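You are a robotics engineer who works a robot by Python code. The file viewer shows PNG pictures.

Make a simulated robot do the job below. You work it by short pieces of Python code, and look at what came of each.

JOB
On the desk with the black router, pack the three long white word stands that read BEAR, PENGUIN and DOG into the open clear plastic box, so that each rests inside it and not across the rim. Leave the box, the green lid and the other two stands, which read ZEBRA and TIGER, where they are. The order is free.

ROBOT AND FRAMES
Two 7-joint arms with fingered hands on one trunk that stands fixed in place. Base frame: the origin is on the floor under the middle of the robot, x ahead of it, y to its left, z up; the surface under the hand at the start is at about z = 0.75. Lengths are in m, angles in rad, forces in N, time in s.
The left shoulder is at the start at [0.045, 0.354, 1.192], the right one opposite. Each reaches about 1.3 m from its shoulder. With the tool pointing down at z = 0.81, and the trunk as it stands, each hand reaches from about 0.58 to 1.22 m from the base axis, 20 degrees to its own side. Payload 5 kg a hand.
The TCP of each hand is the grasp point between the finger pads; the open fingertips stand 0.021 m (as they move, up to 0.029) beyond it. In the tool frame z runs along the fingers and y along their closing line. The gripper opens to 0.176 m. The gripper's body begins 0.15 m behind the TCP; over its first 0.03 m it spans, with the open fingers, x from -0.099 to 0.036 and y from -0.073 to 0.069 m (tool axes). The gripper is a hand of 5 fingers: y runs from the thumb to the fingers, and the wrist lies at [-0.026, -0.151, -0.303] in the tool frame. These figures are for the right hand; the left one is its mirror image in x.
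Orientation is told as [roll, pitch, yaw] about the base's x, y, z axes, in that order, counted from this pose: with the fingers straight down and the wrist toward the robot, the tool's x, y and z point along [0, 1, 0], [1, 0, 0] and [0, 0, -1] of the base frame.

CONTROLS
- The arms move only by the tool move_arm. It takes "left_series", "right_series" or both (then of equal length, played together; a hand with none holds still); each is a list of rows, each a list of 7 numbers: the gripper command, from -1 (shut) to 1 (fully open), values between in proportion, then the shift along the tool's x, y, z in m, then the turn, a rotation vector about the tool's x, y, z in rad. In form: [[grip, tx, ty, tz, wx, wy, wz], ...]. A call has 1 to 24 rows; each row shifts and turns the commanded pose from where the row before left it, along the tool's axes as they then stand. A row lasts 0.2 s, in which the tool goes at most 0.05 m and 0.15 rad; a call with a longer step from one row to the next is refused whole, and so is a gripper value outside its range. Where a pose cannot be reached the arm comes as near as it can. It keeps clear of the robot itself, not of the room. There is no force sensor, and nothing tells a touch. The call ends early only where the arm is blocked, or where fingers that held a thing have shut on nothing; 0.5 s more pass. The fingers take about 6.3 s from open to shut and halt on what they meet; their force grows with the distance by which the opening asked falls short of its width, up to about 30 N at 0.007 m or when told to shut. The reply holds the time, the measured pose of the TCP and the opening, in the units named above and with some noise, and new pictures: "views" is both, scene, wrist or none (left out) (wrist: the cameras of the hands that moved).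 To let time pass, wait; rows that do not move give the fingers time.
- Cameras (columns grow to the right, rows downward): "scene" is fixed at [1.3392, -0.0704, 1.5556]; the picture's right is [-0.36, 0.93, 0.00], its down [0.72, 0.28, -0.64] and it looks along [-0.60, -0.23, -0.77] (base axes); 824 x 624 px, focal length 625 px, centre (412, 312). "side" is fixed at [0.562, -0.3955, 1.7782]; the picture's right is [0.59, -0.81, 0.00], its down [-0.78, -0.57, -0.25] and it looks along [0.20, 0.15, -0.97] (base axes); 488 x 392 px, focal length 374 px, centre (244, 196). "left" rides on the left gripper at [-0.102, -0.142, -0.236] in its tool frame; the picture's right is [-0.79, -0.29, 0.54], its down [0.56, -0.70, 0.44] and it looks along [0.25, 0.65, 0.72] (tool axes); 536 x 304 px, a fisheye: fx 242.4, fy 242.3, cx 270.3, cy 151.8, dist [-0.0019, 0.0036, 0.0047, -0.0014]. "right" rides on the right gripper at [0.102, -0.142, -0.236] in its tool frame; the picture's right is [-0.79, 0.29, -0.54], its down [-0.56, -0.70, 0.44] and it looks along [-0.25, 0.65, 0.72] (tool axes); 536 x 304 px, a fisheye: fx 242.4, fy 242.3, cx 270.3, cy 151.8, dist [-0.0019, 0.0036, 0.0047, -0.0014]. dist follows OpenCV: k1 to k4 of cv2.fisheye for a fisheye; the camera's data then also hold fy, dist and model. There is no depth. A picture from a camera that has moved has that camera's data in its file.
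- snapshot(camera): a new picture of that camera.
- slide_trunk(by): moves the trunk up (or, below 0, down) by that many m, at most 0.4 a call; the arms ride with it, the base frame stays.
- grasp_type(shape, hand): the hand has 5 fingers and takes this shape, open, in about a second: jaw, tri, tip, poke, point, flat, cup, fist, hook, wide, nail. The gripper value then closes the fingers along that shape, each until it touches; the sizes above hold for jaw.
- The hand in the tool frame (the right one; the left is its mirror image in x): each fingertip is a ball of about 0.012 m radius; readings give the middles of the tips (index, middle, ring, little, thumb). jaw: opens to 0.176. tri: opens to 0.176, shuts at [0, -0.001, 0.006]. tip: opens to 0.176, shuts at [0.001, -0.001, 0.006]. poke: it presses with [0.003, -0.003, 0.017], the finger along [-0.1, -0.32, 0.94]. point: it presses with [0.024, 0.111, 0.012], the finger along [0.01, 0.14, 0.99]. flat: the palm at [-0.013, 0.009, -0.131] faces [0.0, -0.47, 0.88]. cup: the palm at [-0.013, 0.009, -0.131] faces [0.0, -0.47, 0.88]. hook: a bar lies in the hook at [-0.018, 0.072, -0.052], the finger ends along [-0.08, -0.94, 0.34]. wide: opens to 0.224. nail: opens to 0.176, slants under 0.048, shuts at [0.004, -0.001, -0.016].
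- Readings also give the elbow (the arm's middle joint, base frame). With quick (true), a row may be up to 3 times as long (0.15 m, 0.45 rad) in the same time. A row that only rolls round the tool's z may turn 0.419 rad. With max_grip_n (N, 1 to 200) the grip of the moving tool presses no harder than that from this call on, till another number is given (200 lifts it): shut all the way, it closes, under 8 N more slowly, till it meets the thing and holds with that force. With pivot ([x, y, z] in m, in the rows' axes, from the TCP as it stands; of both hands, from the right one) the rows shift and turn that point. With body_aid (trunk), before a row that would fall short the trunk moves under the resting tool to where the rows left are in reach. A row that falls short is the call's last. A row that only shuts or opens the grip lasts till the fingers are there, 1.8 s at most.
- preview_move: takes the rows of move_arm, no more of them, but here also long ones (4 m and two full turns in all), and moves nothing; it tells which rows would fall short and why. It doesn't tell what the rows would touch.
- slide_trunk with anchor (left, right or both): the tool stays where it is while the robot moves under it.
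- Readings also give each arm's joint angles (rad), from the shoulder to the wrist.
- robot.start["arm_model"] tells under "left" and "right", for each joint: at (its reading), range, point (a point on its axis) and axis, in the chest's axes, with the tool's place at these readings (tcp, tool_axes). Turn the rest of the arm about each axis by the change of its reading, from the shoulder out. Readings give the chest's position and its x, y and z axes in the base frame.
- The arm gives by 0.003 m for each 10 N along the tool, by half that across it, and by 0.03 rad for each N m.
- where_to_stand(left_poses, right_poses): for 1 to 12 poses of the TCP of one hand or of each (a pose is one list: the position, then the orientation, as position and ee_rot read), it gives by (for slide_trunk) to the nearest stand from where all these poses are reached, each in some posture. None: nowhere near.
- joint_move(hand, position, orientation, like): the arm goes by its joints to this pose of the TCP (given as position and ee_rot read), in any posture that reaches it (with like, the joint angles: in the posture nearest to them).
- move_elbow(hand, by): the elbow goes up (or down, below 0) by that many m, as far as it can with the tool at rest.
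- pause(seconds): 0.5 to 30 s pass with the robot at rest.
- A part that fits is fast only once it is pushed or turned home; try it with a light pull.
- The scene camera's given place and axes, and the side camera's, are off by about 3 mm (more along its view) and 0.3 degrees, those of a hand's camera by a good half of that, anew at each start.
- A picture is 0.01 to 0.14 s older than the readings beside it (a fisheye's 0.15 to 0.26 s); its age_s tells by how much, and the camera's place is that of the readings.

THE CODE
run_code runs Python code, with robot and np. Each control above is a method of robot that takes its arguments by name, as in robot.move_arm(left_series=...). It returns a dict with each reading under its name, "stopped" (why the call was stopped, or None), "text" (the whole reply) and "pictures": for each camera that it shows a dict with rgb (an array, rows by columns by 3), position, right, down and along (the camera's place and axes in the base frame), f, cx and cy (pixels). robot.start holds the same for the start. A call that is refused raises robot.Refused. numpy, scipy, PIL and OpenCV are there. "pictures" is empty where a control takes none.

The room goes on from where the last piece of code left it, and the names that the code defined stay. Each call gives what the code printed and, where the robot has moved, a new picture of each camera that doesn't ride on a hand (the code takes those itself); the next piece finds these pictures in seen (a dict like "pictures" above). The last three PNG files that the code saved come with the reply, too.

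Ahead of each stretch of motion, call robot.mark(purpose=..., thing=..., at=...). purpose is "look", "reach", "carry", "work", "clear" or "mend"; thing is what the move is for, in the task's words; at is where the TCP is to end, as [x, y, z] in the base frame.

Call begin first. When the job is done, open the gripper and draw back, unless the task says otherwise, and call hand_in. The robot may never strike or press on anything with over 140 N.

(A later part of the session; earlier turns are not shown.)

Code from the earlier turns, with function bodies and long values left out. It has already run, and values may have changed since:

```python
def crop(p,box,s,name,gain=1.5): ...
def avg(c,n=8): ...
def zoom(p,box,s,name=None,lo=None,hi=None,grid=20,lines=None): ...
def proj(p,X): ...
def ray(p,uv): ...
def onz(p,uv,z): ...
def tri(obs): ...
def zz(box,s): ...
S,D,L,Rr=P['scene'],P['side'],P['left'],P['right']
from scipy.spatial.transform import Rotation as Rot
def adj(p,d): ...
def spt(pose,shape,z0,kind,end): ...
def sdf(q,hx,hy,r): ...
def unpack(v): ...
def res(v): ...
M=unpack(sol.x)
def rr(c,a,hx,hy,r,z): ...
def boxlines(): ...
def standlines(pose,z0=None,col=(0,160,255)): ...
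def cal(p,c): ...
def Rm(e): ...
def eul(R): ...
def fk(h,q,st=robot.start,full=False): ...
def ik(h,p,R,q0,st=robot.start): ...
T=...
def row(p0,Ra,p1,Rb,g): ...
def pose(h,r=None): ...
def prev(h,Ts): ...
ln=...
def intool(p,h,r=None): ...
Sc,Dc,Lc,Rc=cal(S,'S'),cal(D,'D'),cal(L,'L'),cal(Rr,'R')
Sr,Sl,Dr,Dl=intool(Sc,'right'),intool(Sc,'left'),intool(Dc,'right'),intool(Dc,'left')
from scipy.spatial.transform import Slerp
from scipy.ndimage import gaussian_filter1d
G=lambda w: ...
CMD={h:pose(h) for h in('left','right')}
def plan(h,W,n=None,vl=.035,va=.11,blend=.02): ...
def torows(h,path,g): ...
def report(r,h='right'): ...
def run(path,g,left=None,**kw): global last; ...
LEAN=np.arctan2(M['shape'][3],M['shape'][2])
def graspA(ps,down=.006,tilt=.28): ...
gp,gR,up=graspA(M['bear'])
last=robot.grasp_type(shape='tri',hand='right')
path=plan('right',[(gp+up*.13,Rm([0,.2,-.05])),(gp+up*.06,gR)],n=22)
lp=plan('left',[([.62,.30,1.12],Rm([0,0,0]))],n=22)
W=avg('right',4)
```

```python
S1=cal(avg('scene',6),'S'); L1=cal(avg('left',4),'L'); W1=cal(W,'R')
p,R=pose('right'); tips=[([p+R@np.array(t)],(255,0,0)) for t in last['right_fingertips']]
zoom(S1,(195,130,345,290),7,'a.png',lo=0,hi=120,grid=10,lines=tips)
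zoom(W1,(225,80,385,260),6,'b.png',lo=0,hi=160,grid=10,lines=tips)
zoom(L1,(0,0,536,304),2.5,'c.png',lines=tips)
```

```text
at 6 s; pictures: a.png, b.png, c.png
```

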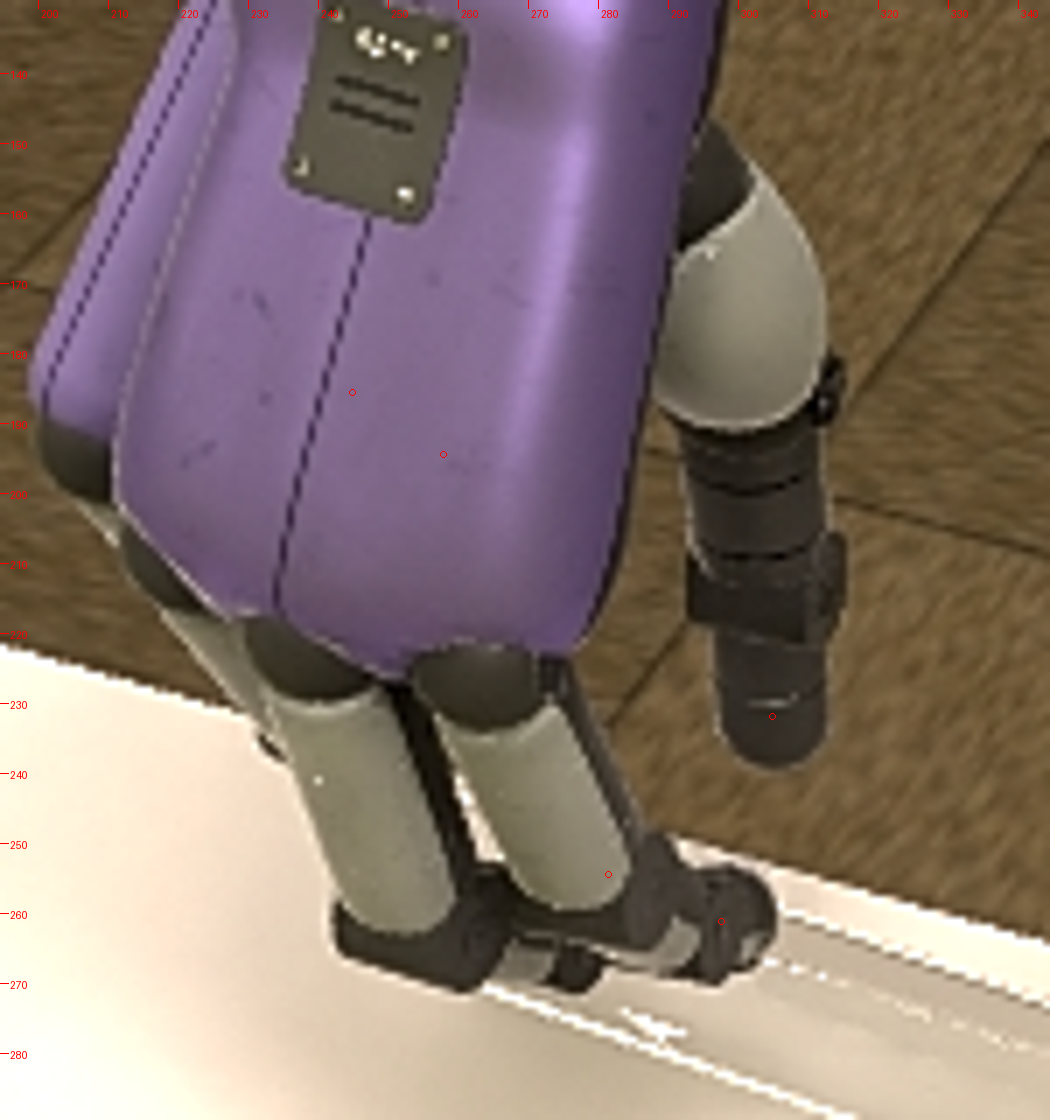

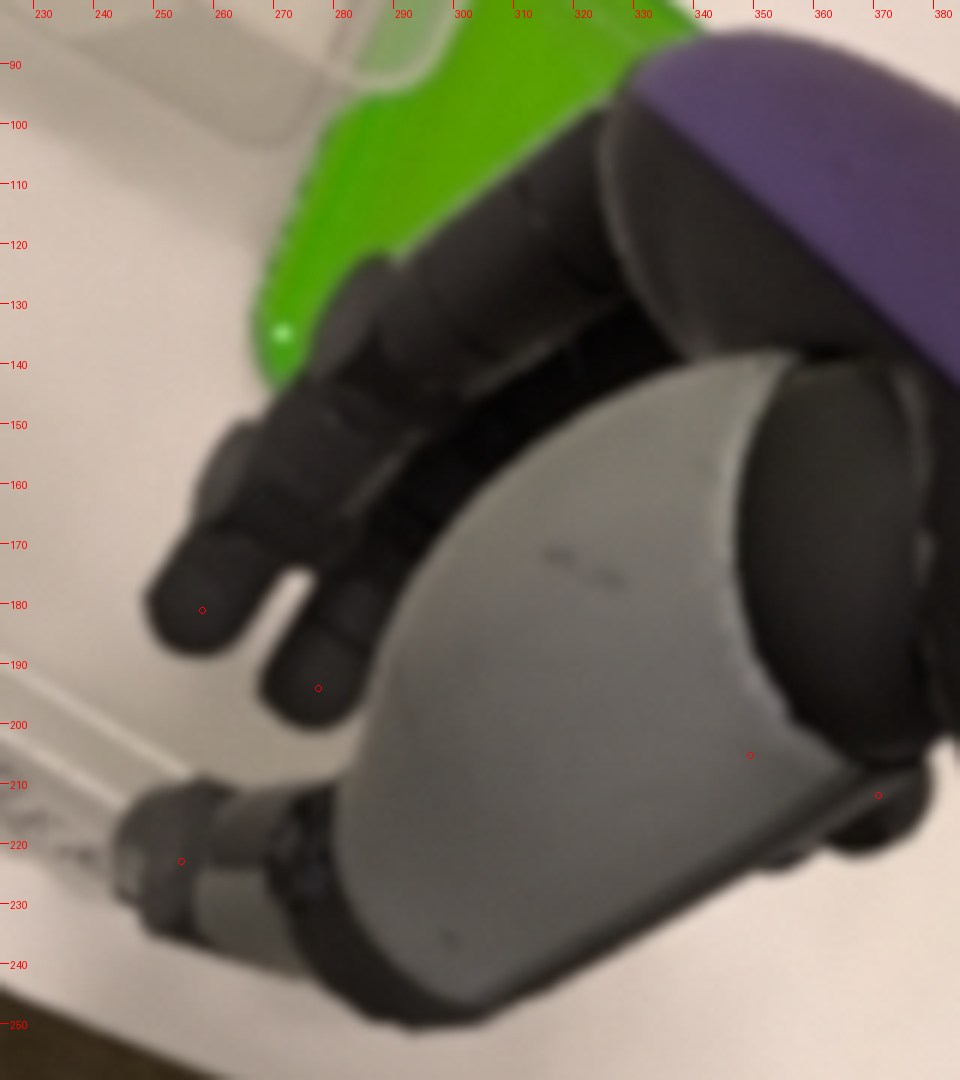

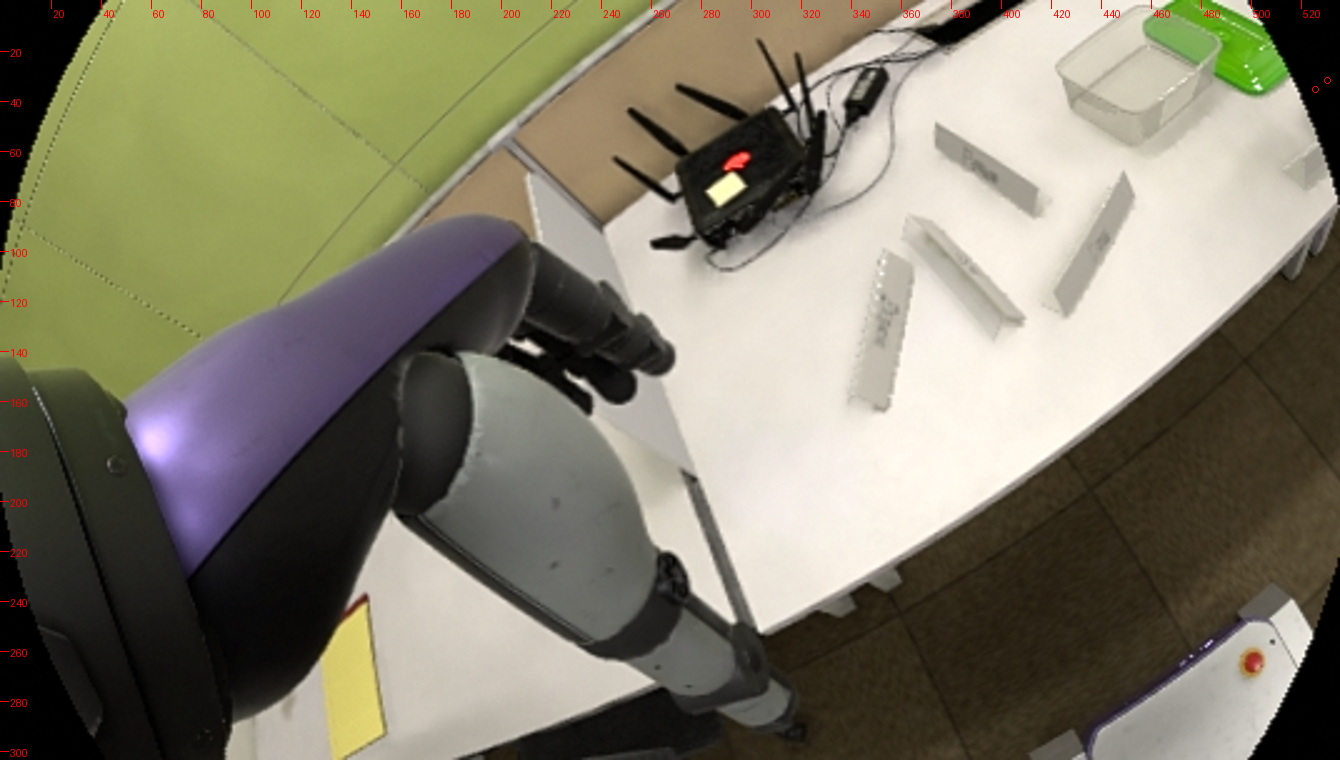

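```python
a_=zz((195,130),7); b_=zz((225,80),6)
St,Wt=intool(S1,'right'),intool(W1,'right')
for k,(a,b) in {'itip':((728,915),(200,603)),'iD':((670,925),(275,505)),'iP':((595,885),(390,345)),'mP':((420,925),(480,450)),'tIP':((762,585),(195,860)),'tMP':((750,395),(385,895)),'ttip':((772,712),(175,860))}.items(): print(k,*tri([(St,a_(*a)),(Wt,b_(*b))]))
c_=zz((0,0),2.5)
for u in [(760,40),(799,54),(822,113)]:
    print(u,tri([(Sc,(595,603)),(L1,c_(*u))]))
    for v in [(611,176),(538,220),(641,200)]: print('   ',v,tri([(Lc,c_(*v)),(L1,c_(*u))]))
```

```text
itip [0.0176 0.0253 0.0041] [array([0., 0.]), array([0., 0.])]
iD [ 0.0179  0.0412 -0.0173] [array([0.1, 0.1]), array([0.1, 0. ])]
iP [ 0.0224  0.0554 -0.0593] [array([1. , 0.5]), array([1.4, 0.3])]
mP [-0.0183  0.0706 -0.0386] [array([2.9, 1.6]), array([3.7, 0.9])]
tIP [ 0.0071 -0.0409 -0.0295] [array([3.2, 1.3]), array([5.2, 1. ])]
tMP [ 0.0059 -0.0582 -0.0816] [array([0.6, 0.4]), array([1.3, 0.3])]
ttip [ 0.0011 -0.028   0.0054] [array([0.5, 0.2]), array([0.7, 0.1])]
(760, 40) (array([1.1545, 0.0355, 1.0122]), [array([18.3, 11.4]), array([ 4.6, -2.1])])
    (611, 176) (array([1.3503, 0.0095, 0.9164]), [array([-0.1, -0.1]), array([0.1, 0.1])])
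    (538, 220) (array([1.1235, 0.0595, 1.0424]), [array([2.7, 2.9]), array([-2.2, -2.8])])
    (641, 200) (array([1.3244, 0.0041, 0.9002]), [array([-6.6, -4.5]), array([5.9, 4.2])])
(799, 54) (array([1.1384, 0.0238, 0.9772]), [array([-2.2, -1.6]), array([-0.6,  0.2])])
    (611, 176) (array([ 1.2426, -0.0041,  0.946 ]), [array([4.7, 6.4]), array([-3.9, -5.9])])
    (538, 220) (array([1.0579, 0.0443, 1.0558]), [array([ 7.2, 10.1]), array([-5.8, -9. ])])
    (641, 200) (array([ 1.2628, -0.0111,  0.9064]), [array([0.2, 0.2]), array([-0.1, -0.2])])
(822, 113) (array([1.1126, 0.039 , 0.9007]), [array([0.7, 0.4]), array([ 0.2, -0.1])])
    (611, 176) (array([1.1721, 0.0102, 0.9385]), [array([ 7.8, 22.4]), array([ -6.1, -19.7])])
    (538, 220) (array([1.0192, 0.0531, 1.041 ]), [array([11.2, 25.7]), array([ -8.5, -22.5])])
    (641, 200) (array([1.2611, 0.001 , 0.8528]), [array([ 6.6, 12.4]), array([ -5.6, -11.2])])
at 6 s; pictures: none, as the robot has not moved
```

```python
def rebase(): CMD['right']=pose('right')
def grip(g,n=1,**kw):
    global last
    last=robot.move_arm(right_series=[[float(g),0,0,0,0,0,0]]*n,**kw); report(last)
rebase()
gp,gR,up=graspA(M['bear'],down=.005,tilt=.33)
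robot.mark(purpose='reach',thing='BEAR word stand',at=[float(v) for v in gp])
run(plan('right',[(gp,gR)],n=6),G(.022))
grip(-1,1,max_grip_n=15)
W=cal(avg('right',4),'R'); S1=cal(avg('scene',4),'S')
zoom(W,(130,100,400,280),4,'a.png',lines=standlines(M['bear']))
zoom(S1,(220,200,400,330),6,'b.png',lines=standlines(M['bear']))
```

```text
t 8.2 stopped None pos [0.6994, -0.5094, 0.7876] rot [0.004, 0.332, -0.066] w 0.0199 | cmd [ 0.6973 -0.5096  0.789 ] [ 0.      0.33   -0.0681]
 tips [[0.0147, 0.0227, 0.0069], [-0.0148, 0.0238, 0.0073], [-0.0433, -0.0129, -0.097], [-0.0635, -0.0141, -0.1077], [-0.0003, -0.0261, 0.0055]] q [0.799, 0.976, -0.552, 1.89, 1.002, -1.655, 0.635] chest [0.0408, -0.0004, 1.195]
t 10.1 stopped None pos [0.7002, -0.5107, 0.7872] rot [0.004, 0.332, -0.066] w 0.0 | cmd [ 0.6973 -0.5096  0.789 ] [ 0.      0.33   -0.0681]
 tips [[0.0149, 0.0102, 0.0066], [-0.0155, 0.0118, 0.0056], [-0.0444, -0.011, -0.1107], [-0.0643, -0.0109, -0.1209], [0.0005, -0.0128, 0.0049]] q [0.799, 0.976, -0.552, 1.888, 1.002, -1.655, 0.634] chest [0.0407, -0.0003, 1.195]
at 10 s; pictures: scene, side, a.png, b.png
```

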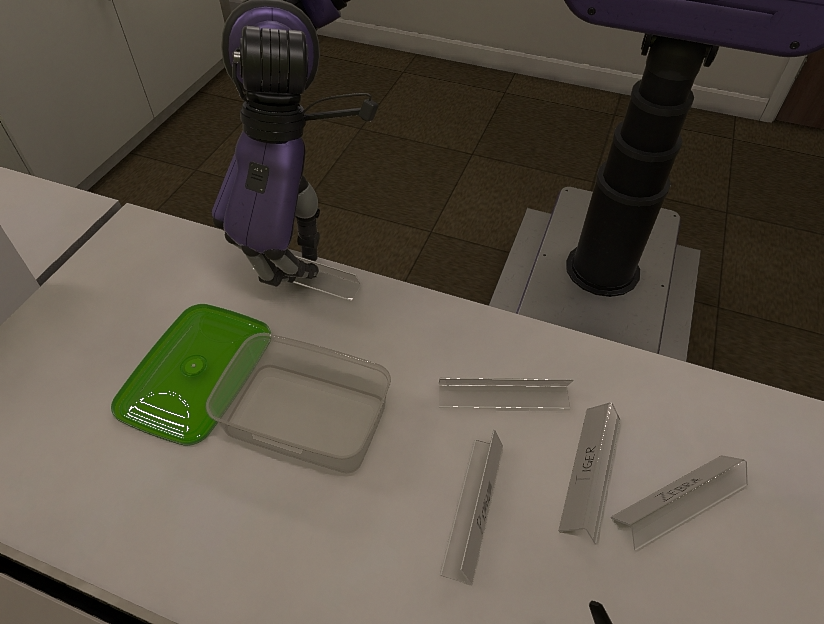

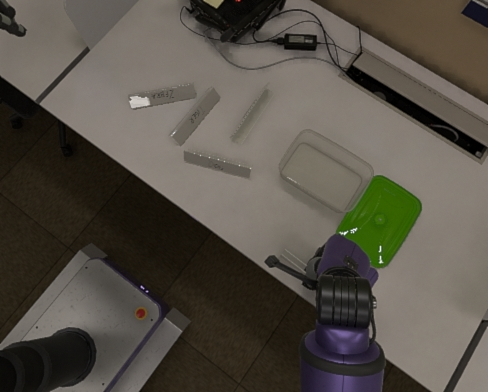

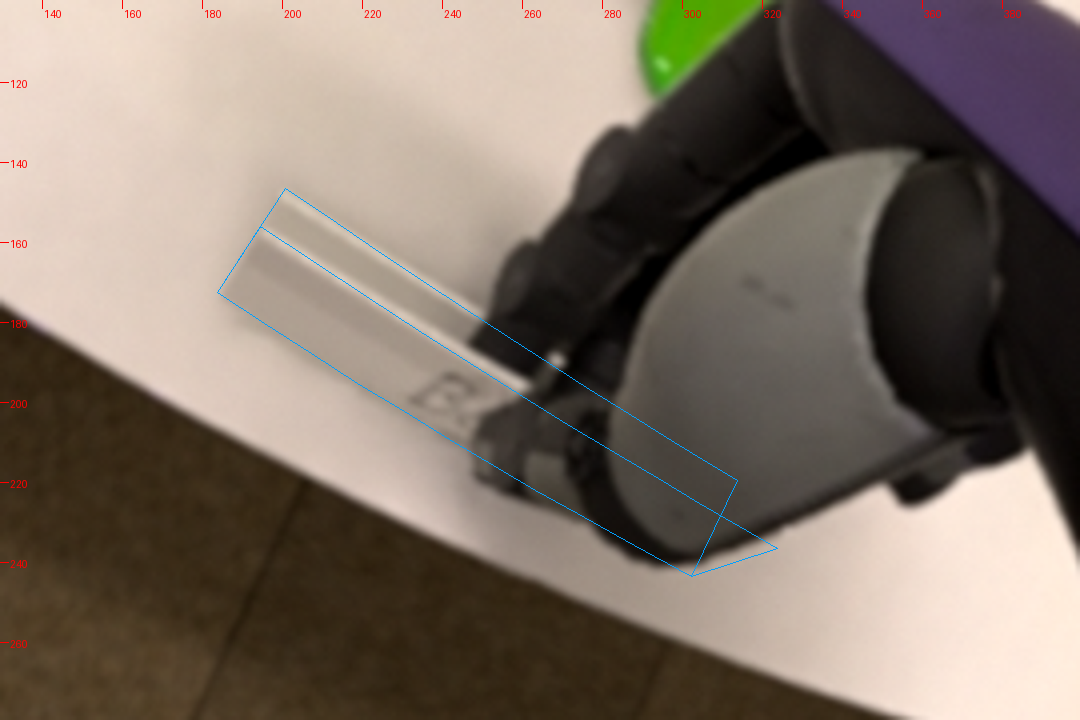

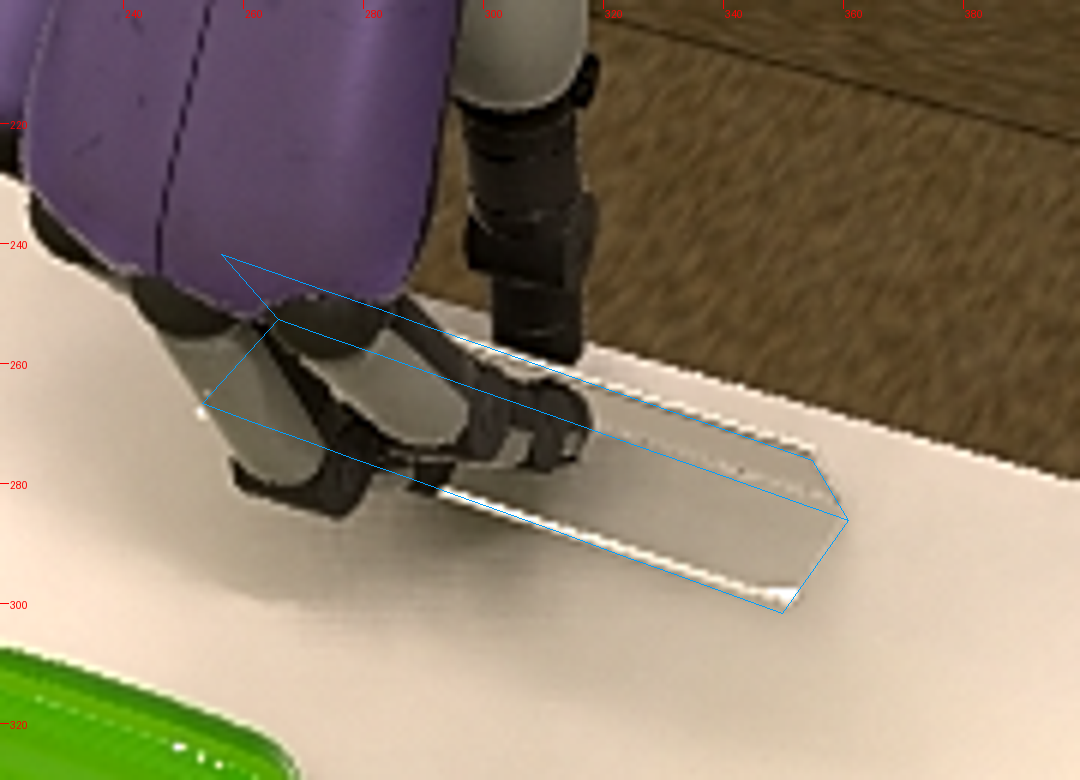

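```python
def Tm(p,R): T=np.eye(4);T[:3,:3]=R;T[:3,3]=p;return T
def Tstand(ps,z=None): return Tm([ps[0],ps[1],M['z0'] if z is None else z],Rot.from_euler('z',ps[2]).as_matrix())
def inbox(x,y=0,dz=0,yaw=0,pitch=0): return Tstand(M['box'])@Tm([x,y,dz],Rot.from_euler('yz',[pitch,yaw]).as_matrix())
def Tlines(T,col=(0,160,255)): return [(np.array(l)@T[:3,:3].T+T[:3,3],col) for l,_ in standlines([0,0,0],0)]
def tcpfor(Ts): T=Ts@np.linalg.inv(HOLD); return T[:3,3],T[:3,:3]
rebase()
HOLD=np.linalg.inv(Tm(*pose('right')))@Tstand(M['bear'])
pp,pR=tcpfor(inbox(-.052,0,.004)); print(pp,eul(pR))
robot.mark(purpose='carry',thing='BEAR word stand',at=[float(v) for v in pp])
p,R=CMD['right']; ap,aR=tcpfor(inbox(-.046,0,.09))
run(plan('right',[(p+[.01,.005,.07],R),(ap+[-.09,-.04,.02],aR),(ap,aR)],vl=.03),-1)
def look(lines,wb=(120,60,420,300),sb_=(180,250,460,500)):
    global W,S1,D1,L1
    W=cal(avg('right',4),'R'); S1=cal(avg('scene',4),'S'); D1=cal(avg('side',4),'D'); L1=cal(avg('left',4),'L')
    zoom(W,wb,4,'a.png',lines=lines,grid=10); zoom(S1,sb_,4,'b.png',lines=lines,grid=10); zoom(L1,(350,0,536,130),6,'c.png',lines=lines,grid=10)
look(boxlines()+Tlines(Tm(*pose('right'))@HOLD))
```

```text
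[ 0.9207 -0.3848  0.7912] [0.004  0.332  0.0436]
t 13.4 stopped None pos [0.9266, -0.3853, 0.8771] rot [0.002, 0.34, 0.042] w 0.0 | cmd [ 0.9267 -0.3845  0.8772] [0.004  0.332  0.0436]
 tips [[0.0149, 0.0102, 0.0066], [-0.0155, 0.0118, 0.0056], [-0.0434, -0.0086, -0.1148], [-0.0646, -0.0105, -0.1247], [0.0005, -0.0128, 0.0049]] q [1.288, 0.504, -0.747, 1.23, 0.869, -1.703, 0.379] chest [0.0421, -0.0014, 1.1931]
at 13 s; pictures: scene, side, a.png, b.png, c.png
```

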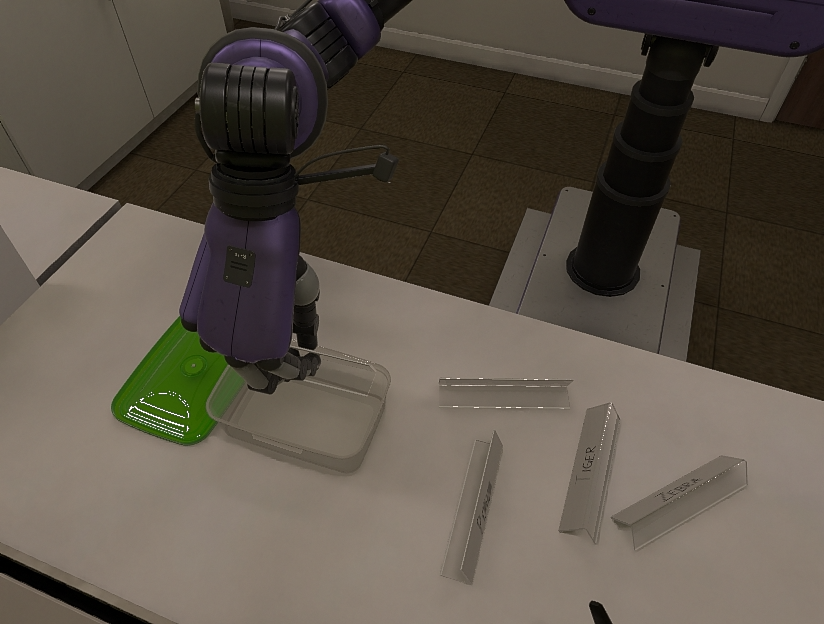

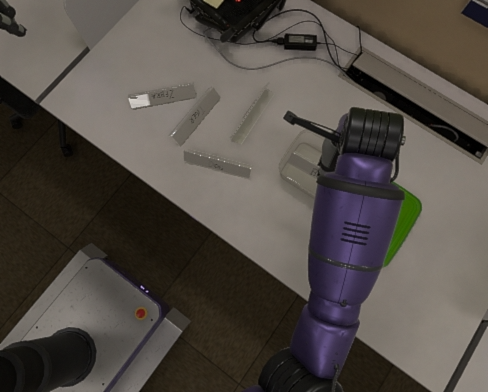

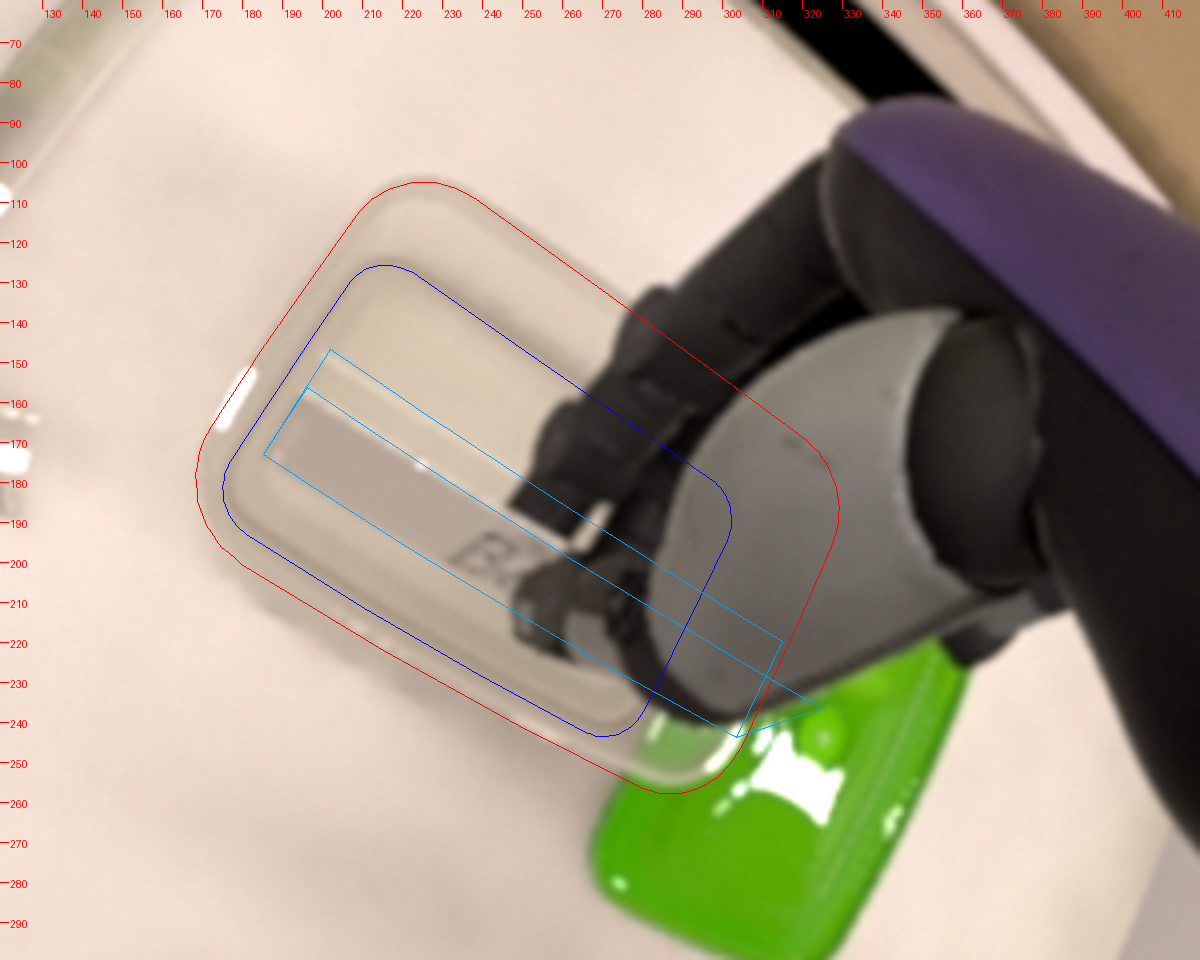

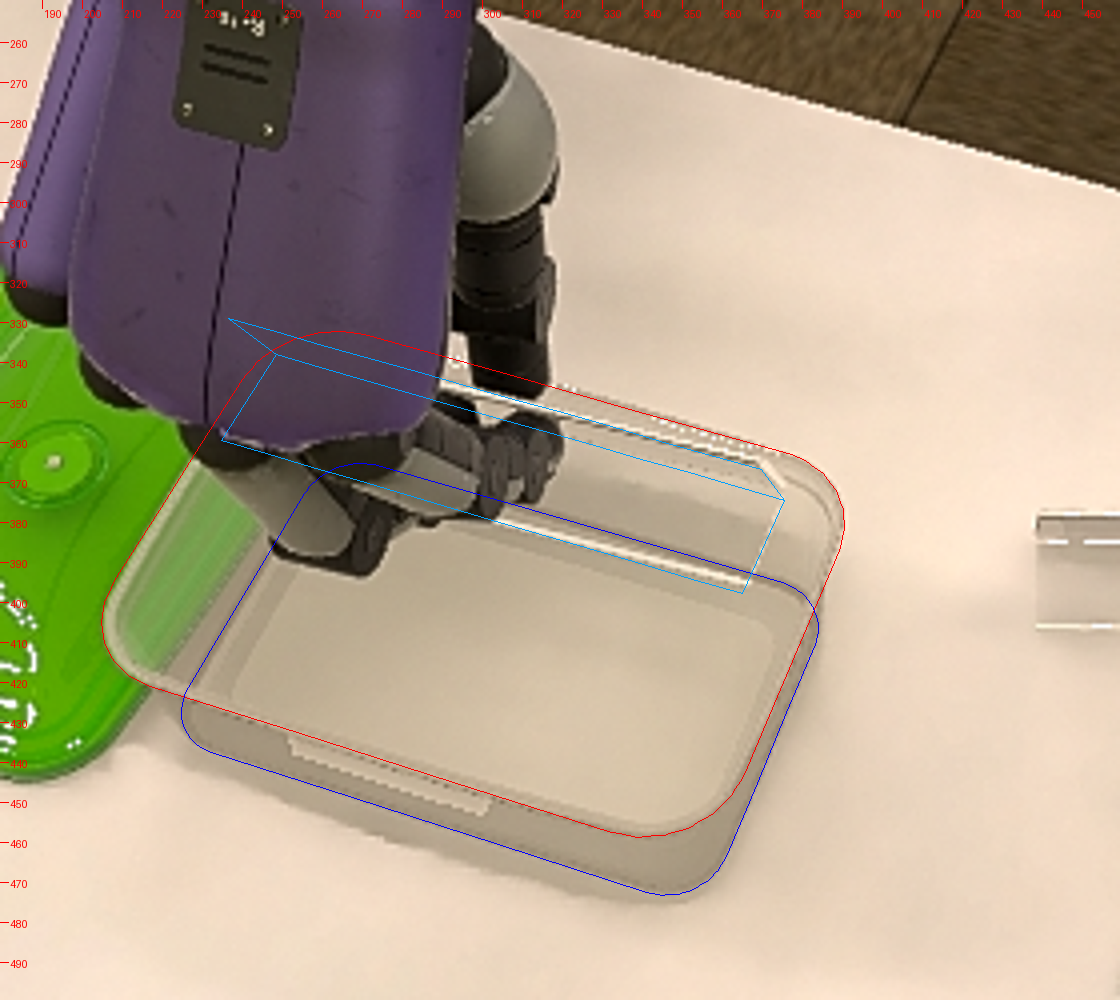

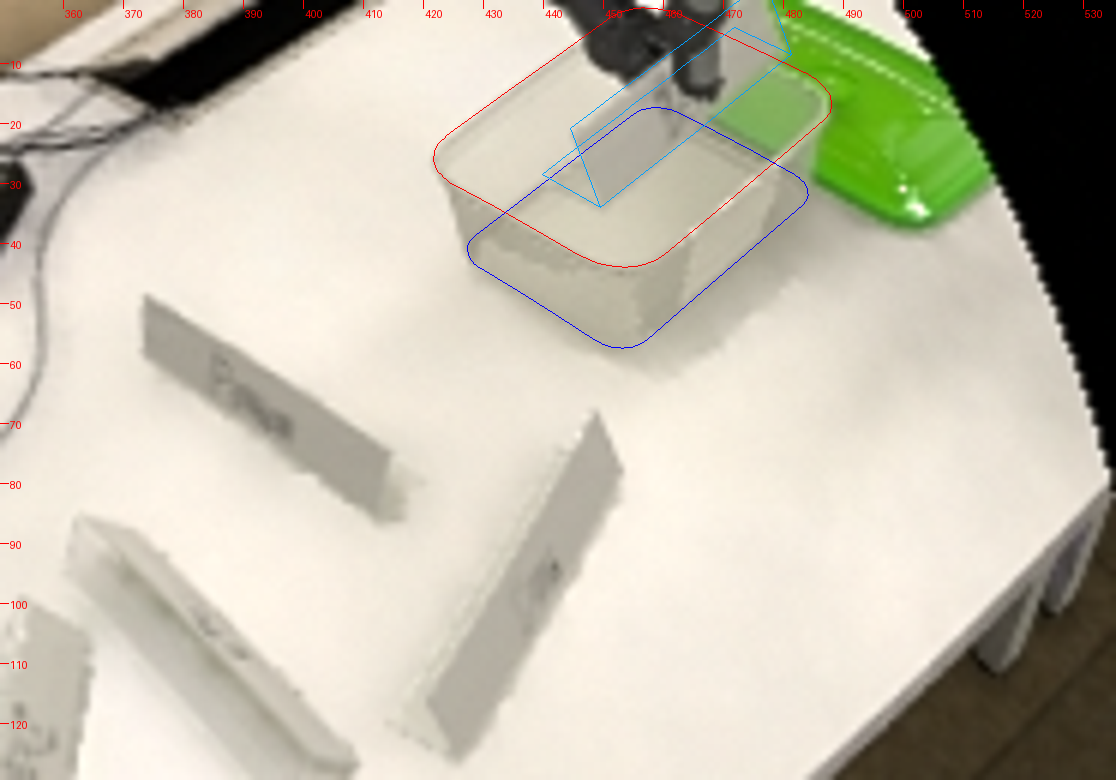

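```python
pp,pR=tcpfor(inbox(-.052,0,.005,pitch=.07))
robot.mark(purpose='carry',thing='BEAR word stand',at=[float(v) for v in pp])
run(plan('right',[(pp,pR)],n=7),-1)
cp=pp+np.array([.03,.003,.085])
robot.mark(purpose='clear',thing='BEAR word stand',at=[float(v) for v in cp])
grip(G(.013))
run(plan('right',[(cp,Rm([0,.3,.06]))],n=5),G(.013))
look(boxlines()+Tlines(inbox(-.052,0,.003)))
def graspB(ps,down=.006,tilt=-.3,lean=.22,off=0.):
    p,_,up=graspA(ps,down); R=Rm([0,tilt,ps[2]+np.pi]); 
    return p+off*R[:,0],R@Rot.from_rotvec([0,-lean,0]).as_matrix(),up
for lean in(.15,.2,.25,.3):
    gp,gR,up=graspB(M['pen'],lean=lean,off=.004)
    print(lean,gp,eul(gR),ik('right',gp,gR,np.array(last['right_joint angles']),last),prev('right',[np.r_[gp+up*.06,eul(gR)],np.r_[gp,eul(gR)]]))
```

```text
t 15.0 stopped None pos [0.9233, -0.3834, 0.7912] rot [0.003, 0.4, 0.046] w 0.0 | cmd [ 0.9232 -0.3847  0.7909] [0.0042 0.402  0.0437]
 tips [[0.0149, 0.0102, 0.0066], [-0.0155, 0.0118, 0.0056], [-0.0434, -0.0086, -0.1148], [-0.0646, -0.0105, -0.1247], [0.0005, -0.0128, 0.0049]] q [1.227, 0.482, -0.782, 1.15, 0.866, -1.634, 0.349] chest [0.0421, -0.0014, 1.1932]
t 16.3 stopped None pos [0.9233, -0.3839, 0.7914] rot [0.002, 0.407, 0.044] w 0.0139 | cmd [ 0.9232 -0.3847  0.7909] [0.0042 0.402  0.0437]
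 tips [[0.0148, 0.0178, 0.0071], [-0.0164, 0.0184, 0.0055], [-0.043, -0.0135, -0.1017], [-0.063, -0.0155, -0.1117], [0.0001, -0.0201, 0.0054]] q [1.232, 0.478, -0.785, 1.141, 0.864, -1.639, 0.347] chest [0.042, -0.0013, 1.1932]
t 17.8 stopped None pos [0.9511, -0.3814, 0.8765] rot [0.0, 0.298, 0.058] w 0.0139 | cmd [ 0.9532 -0.3817  0.8759] [-0.    0.3   0.06]
 tips [[0.0148, 0.0178, 0.0071], [-0.0164, 0.0184, 0.0055], [-0.0434, -0.0127, -0.0968], [-0.0628, -0.0139, -0.1079], [0.0001, -0.0201, 0.0054]] q [1.302, 0.48, -0.752, 1.182, 0.846, -1.649, 0.344] chest [0.0418, -0.0016, 1.1932]
0.15 [ 0.9933 -0.1055  0.788 ] [-0.15   -0.3     1.6493] (array([ 1.3807,  0.0314, -0.3734,  0.272 ,  1.3217, -1.4401, -1.6959]), np.float64(0.0027502287734576416)) every row is in reach
right fingertips at the last pose, as now bent (base frame): [[0.979, -0.087, 0.785], [1.01, -0.086, 0.79], [1.026, -0.145, 0.882], [1.045, -0.149, 0.895], [0.997, -0.123, 0.777]]
0.2 [ 0.9933 -0.1055  0.788 ] [-0.2    -0.3     1.6493] (array([ 1.2687,  0.0858, -0.4108,  0.5226,  1.3504, -1.4198, -1.5998]), np.float64(0.0007507055562886112)) every row is in reach
right fingertips at the last pose, as now bent (base frame): [[0.98, -0.086, 0.784], [1.01, -0.086, 0.791], [1.021, -0.145, 0.883], [1.039, -0.15, 0.897], [0.997, -0.123, 0.777]]
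0.25 [ 0.9933 -0.1055  0.788 ] [-0.25   -0.3     1.6493] (array([ 1.2056,  0.1191, -0.427 ,  0.661 ,  1.3608, -1.3859, -1.5611]), np.float64(0.0005130414218006591)) every row is in reach
right fingertips at the last pose, as now bent (base frame): [[0.98, -0.086, 0.783], [1.01, -0.086, 0.792], [1.016, -0.146, 0.884], [1.033, -0.151, 0.899], [0.997, -0.123, 0.778]]
0.3 [ 0.9933 -0.1055  0.788 ] [-0.3    -0.3     1.6493] (array([ 1.1556,  0.1462, -0.4384,  0.7679,  1.3655, -1.3477, -1.5387]), np.float64(0.00041498922029261346)) every row is in reach
right fingertips at the last pose, as now bent (base frame): [[0.981, -0.086, 0.783], [1.01, -0.087, 0.792], [1.011, -0.147, 0.885], [1.027, -0.152, 0.9], [0.998, -0.123, 0.778]]
at 18 s; pictures: scene, side, a.png, b.png, c.png
```

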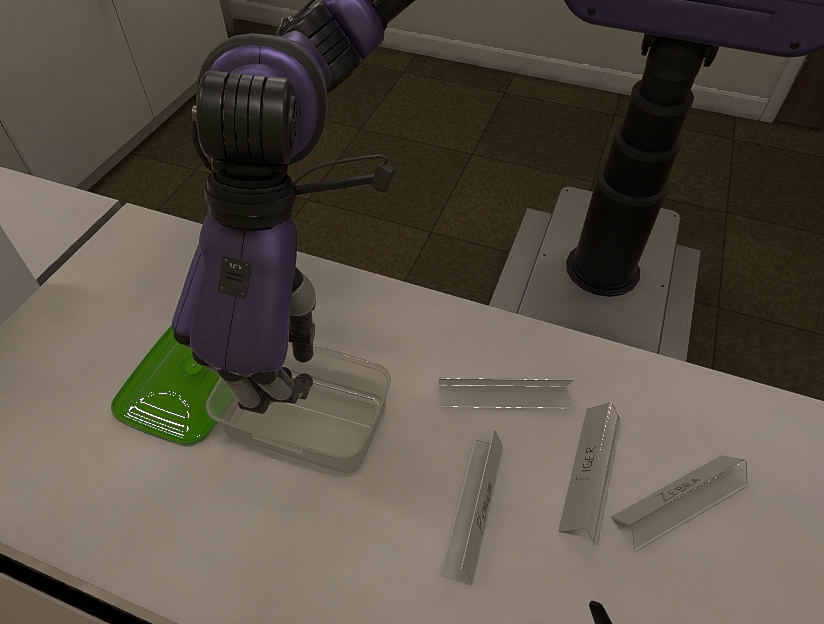

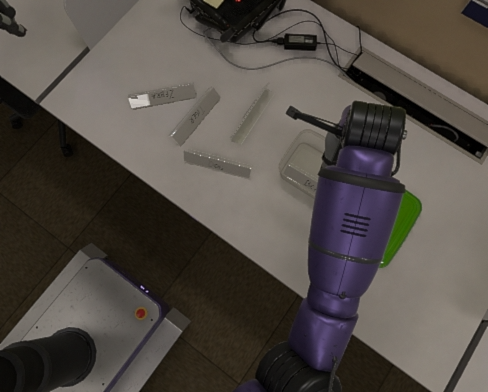

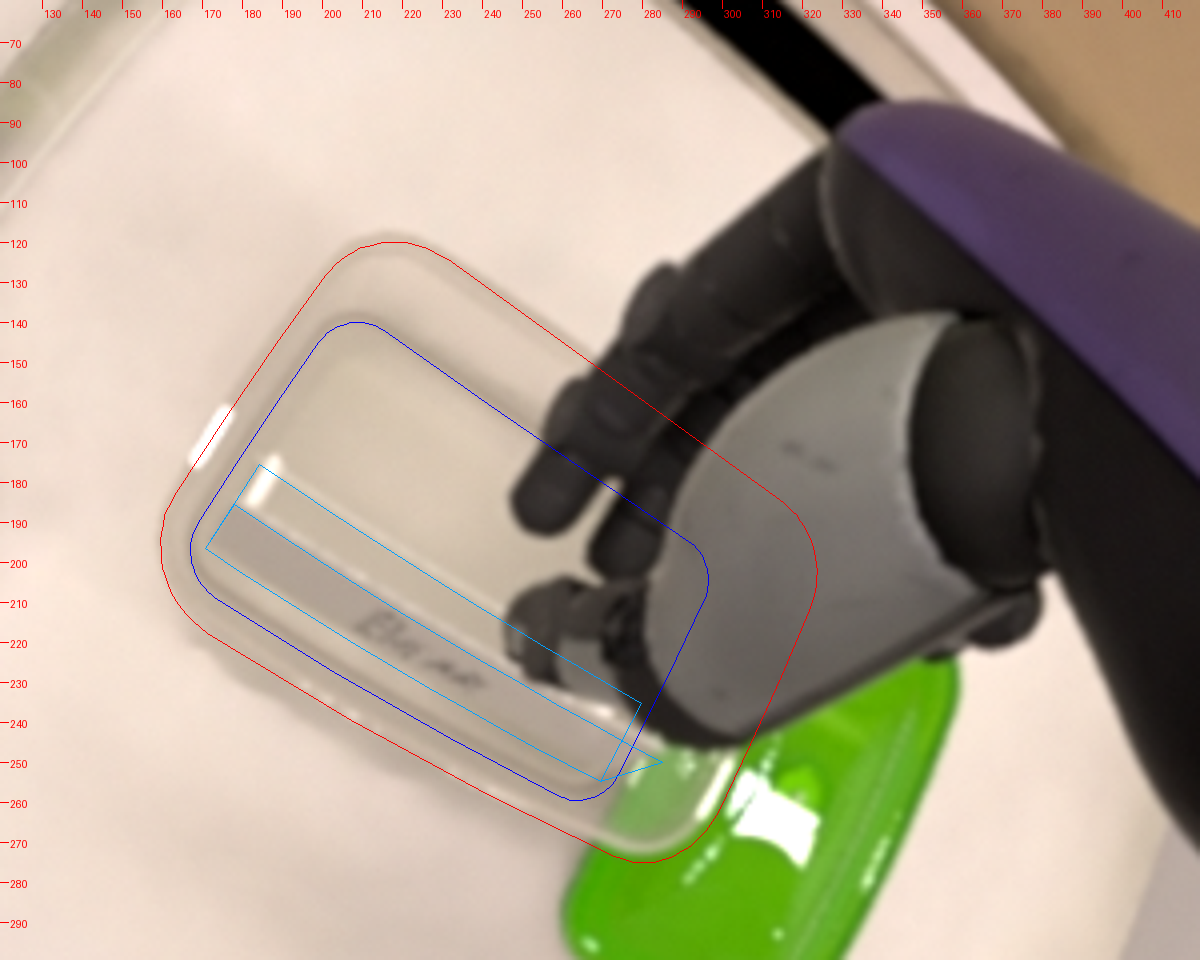

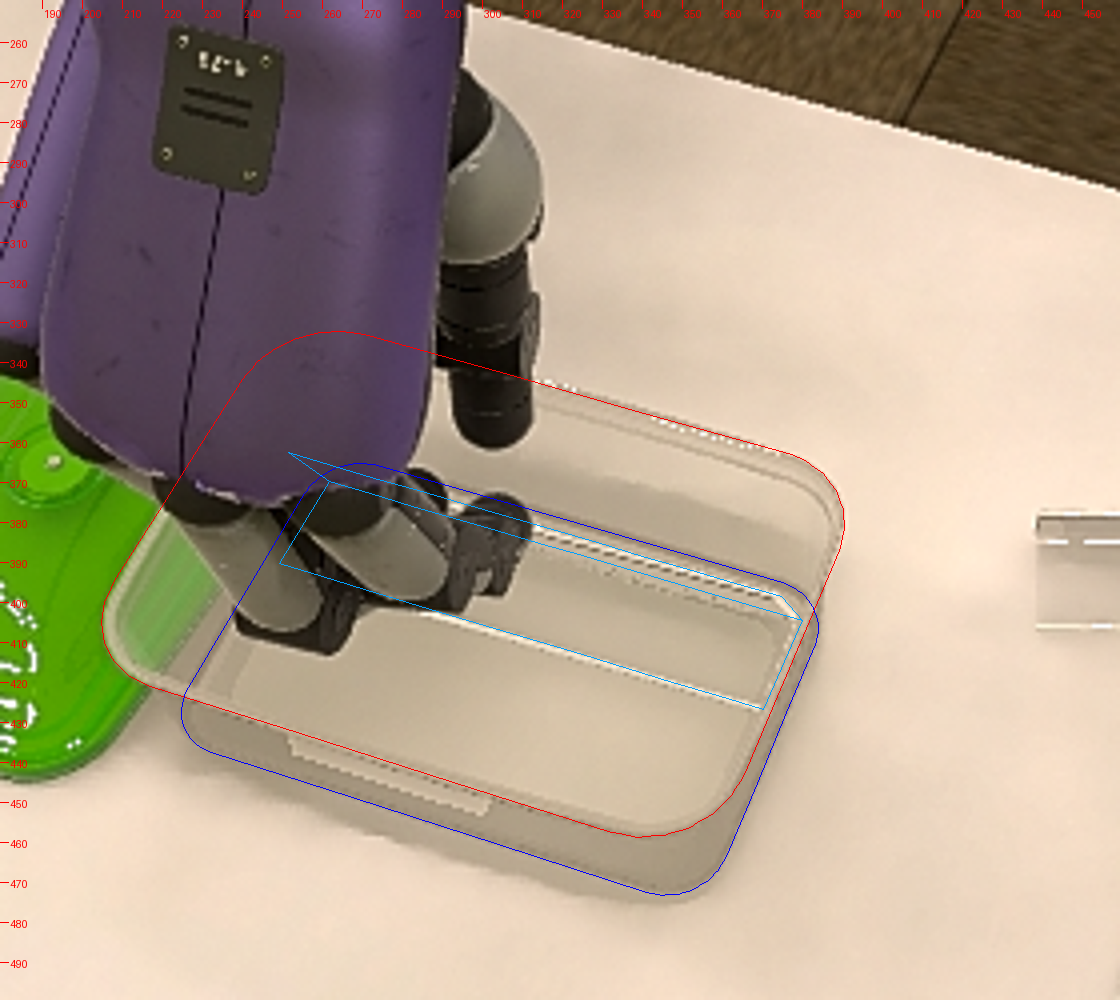

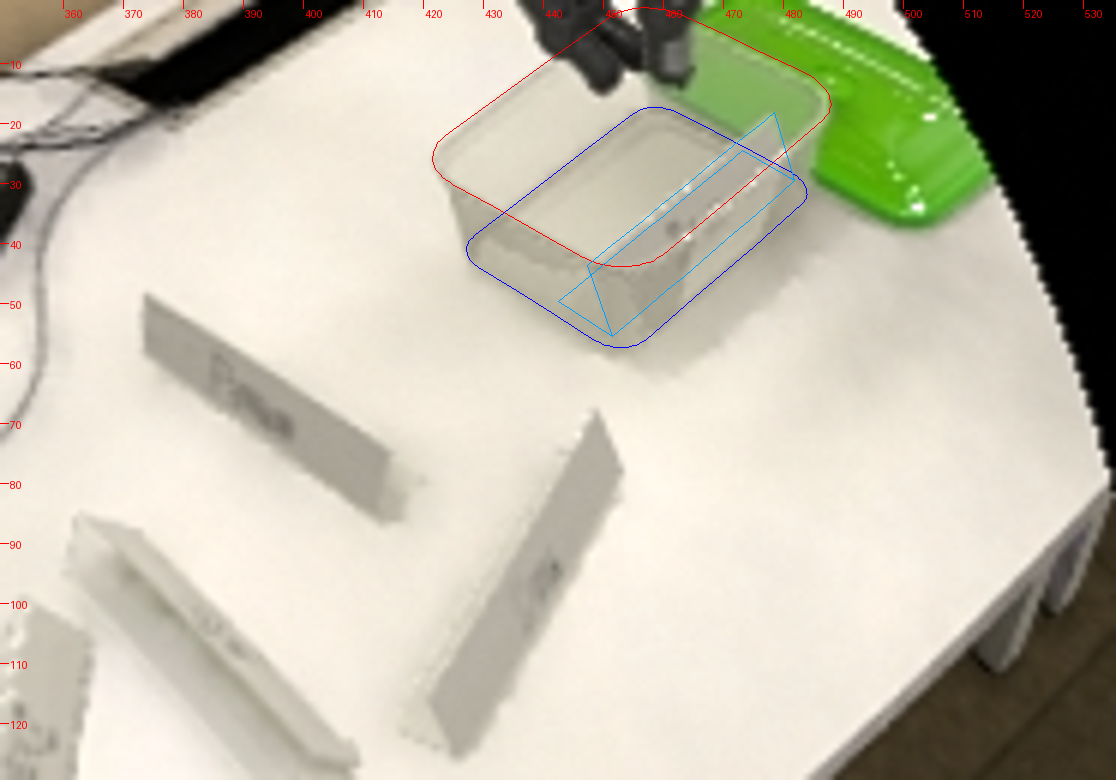

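```python
gp,gR,up=graspB(M['pen'],down=.008,tilt=-.35,lean=.21,off=.002)
path=plan('right',[(gp+up*.10+[-.01,0,0],Rm([-.2,-.28,1.52])),(gp+up*.055,gR)],va=.12,blend=.03)
pv=robot.preview_move(right_series=torows('right',path,G(.022)))['text']; print(len(path),pv)
if pv.startswith('every row'):
    robot.mark(purpose='reach',thing='PENGUIN word stand',at=[float(v) for v in gp])
    run(path,G(.022))
    p,R=pose('right'); tips=[([p+R@np.array(t)],(255,0,0)) for t in last['right_fingertips']]
    look(standlines(M['pen'])+tips,sb_=(340,380,600,610))
```

```text
17 every row is in reach
right fingertips at the last pose, as now bent (base frame): [[0.982, -0.105, 0.835], [1.012, -0.105, 0.842], [1.022, -0.169, 0.932], [1.04, -0.175, 0.945], [0.999, -0.141, 0.827]]
t 21.7 stopped None pos [0.998, -0.1215, 0.8388] rot [-0.204, -0.353, 1.652] w 0.0231 | cmd [ 0.9968 -0.1245  0.8374] [-0.21   -0.35    1.6493]
 tips [[0.0157, 0.0227, 0.0068], [-0.016, 0.0227, 0.0064], [-0.0434, -0.0127, -0.0968], [-0.0628, -0.0139, -0.1079], [-0.0002, -0.0243, 0.0056]] q [1.265, 0.197, -0.546, 0.698, 1.553, -1.419, -1.494] chest [0.0422, -0.0014, 1.1929]
at 22 s; pictures: scene, side, a.png, b.png, c.png
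```

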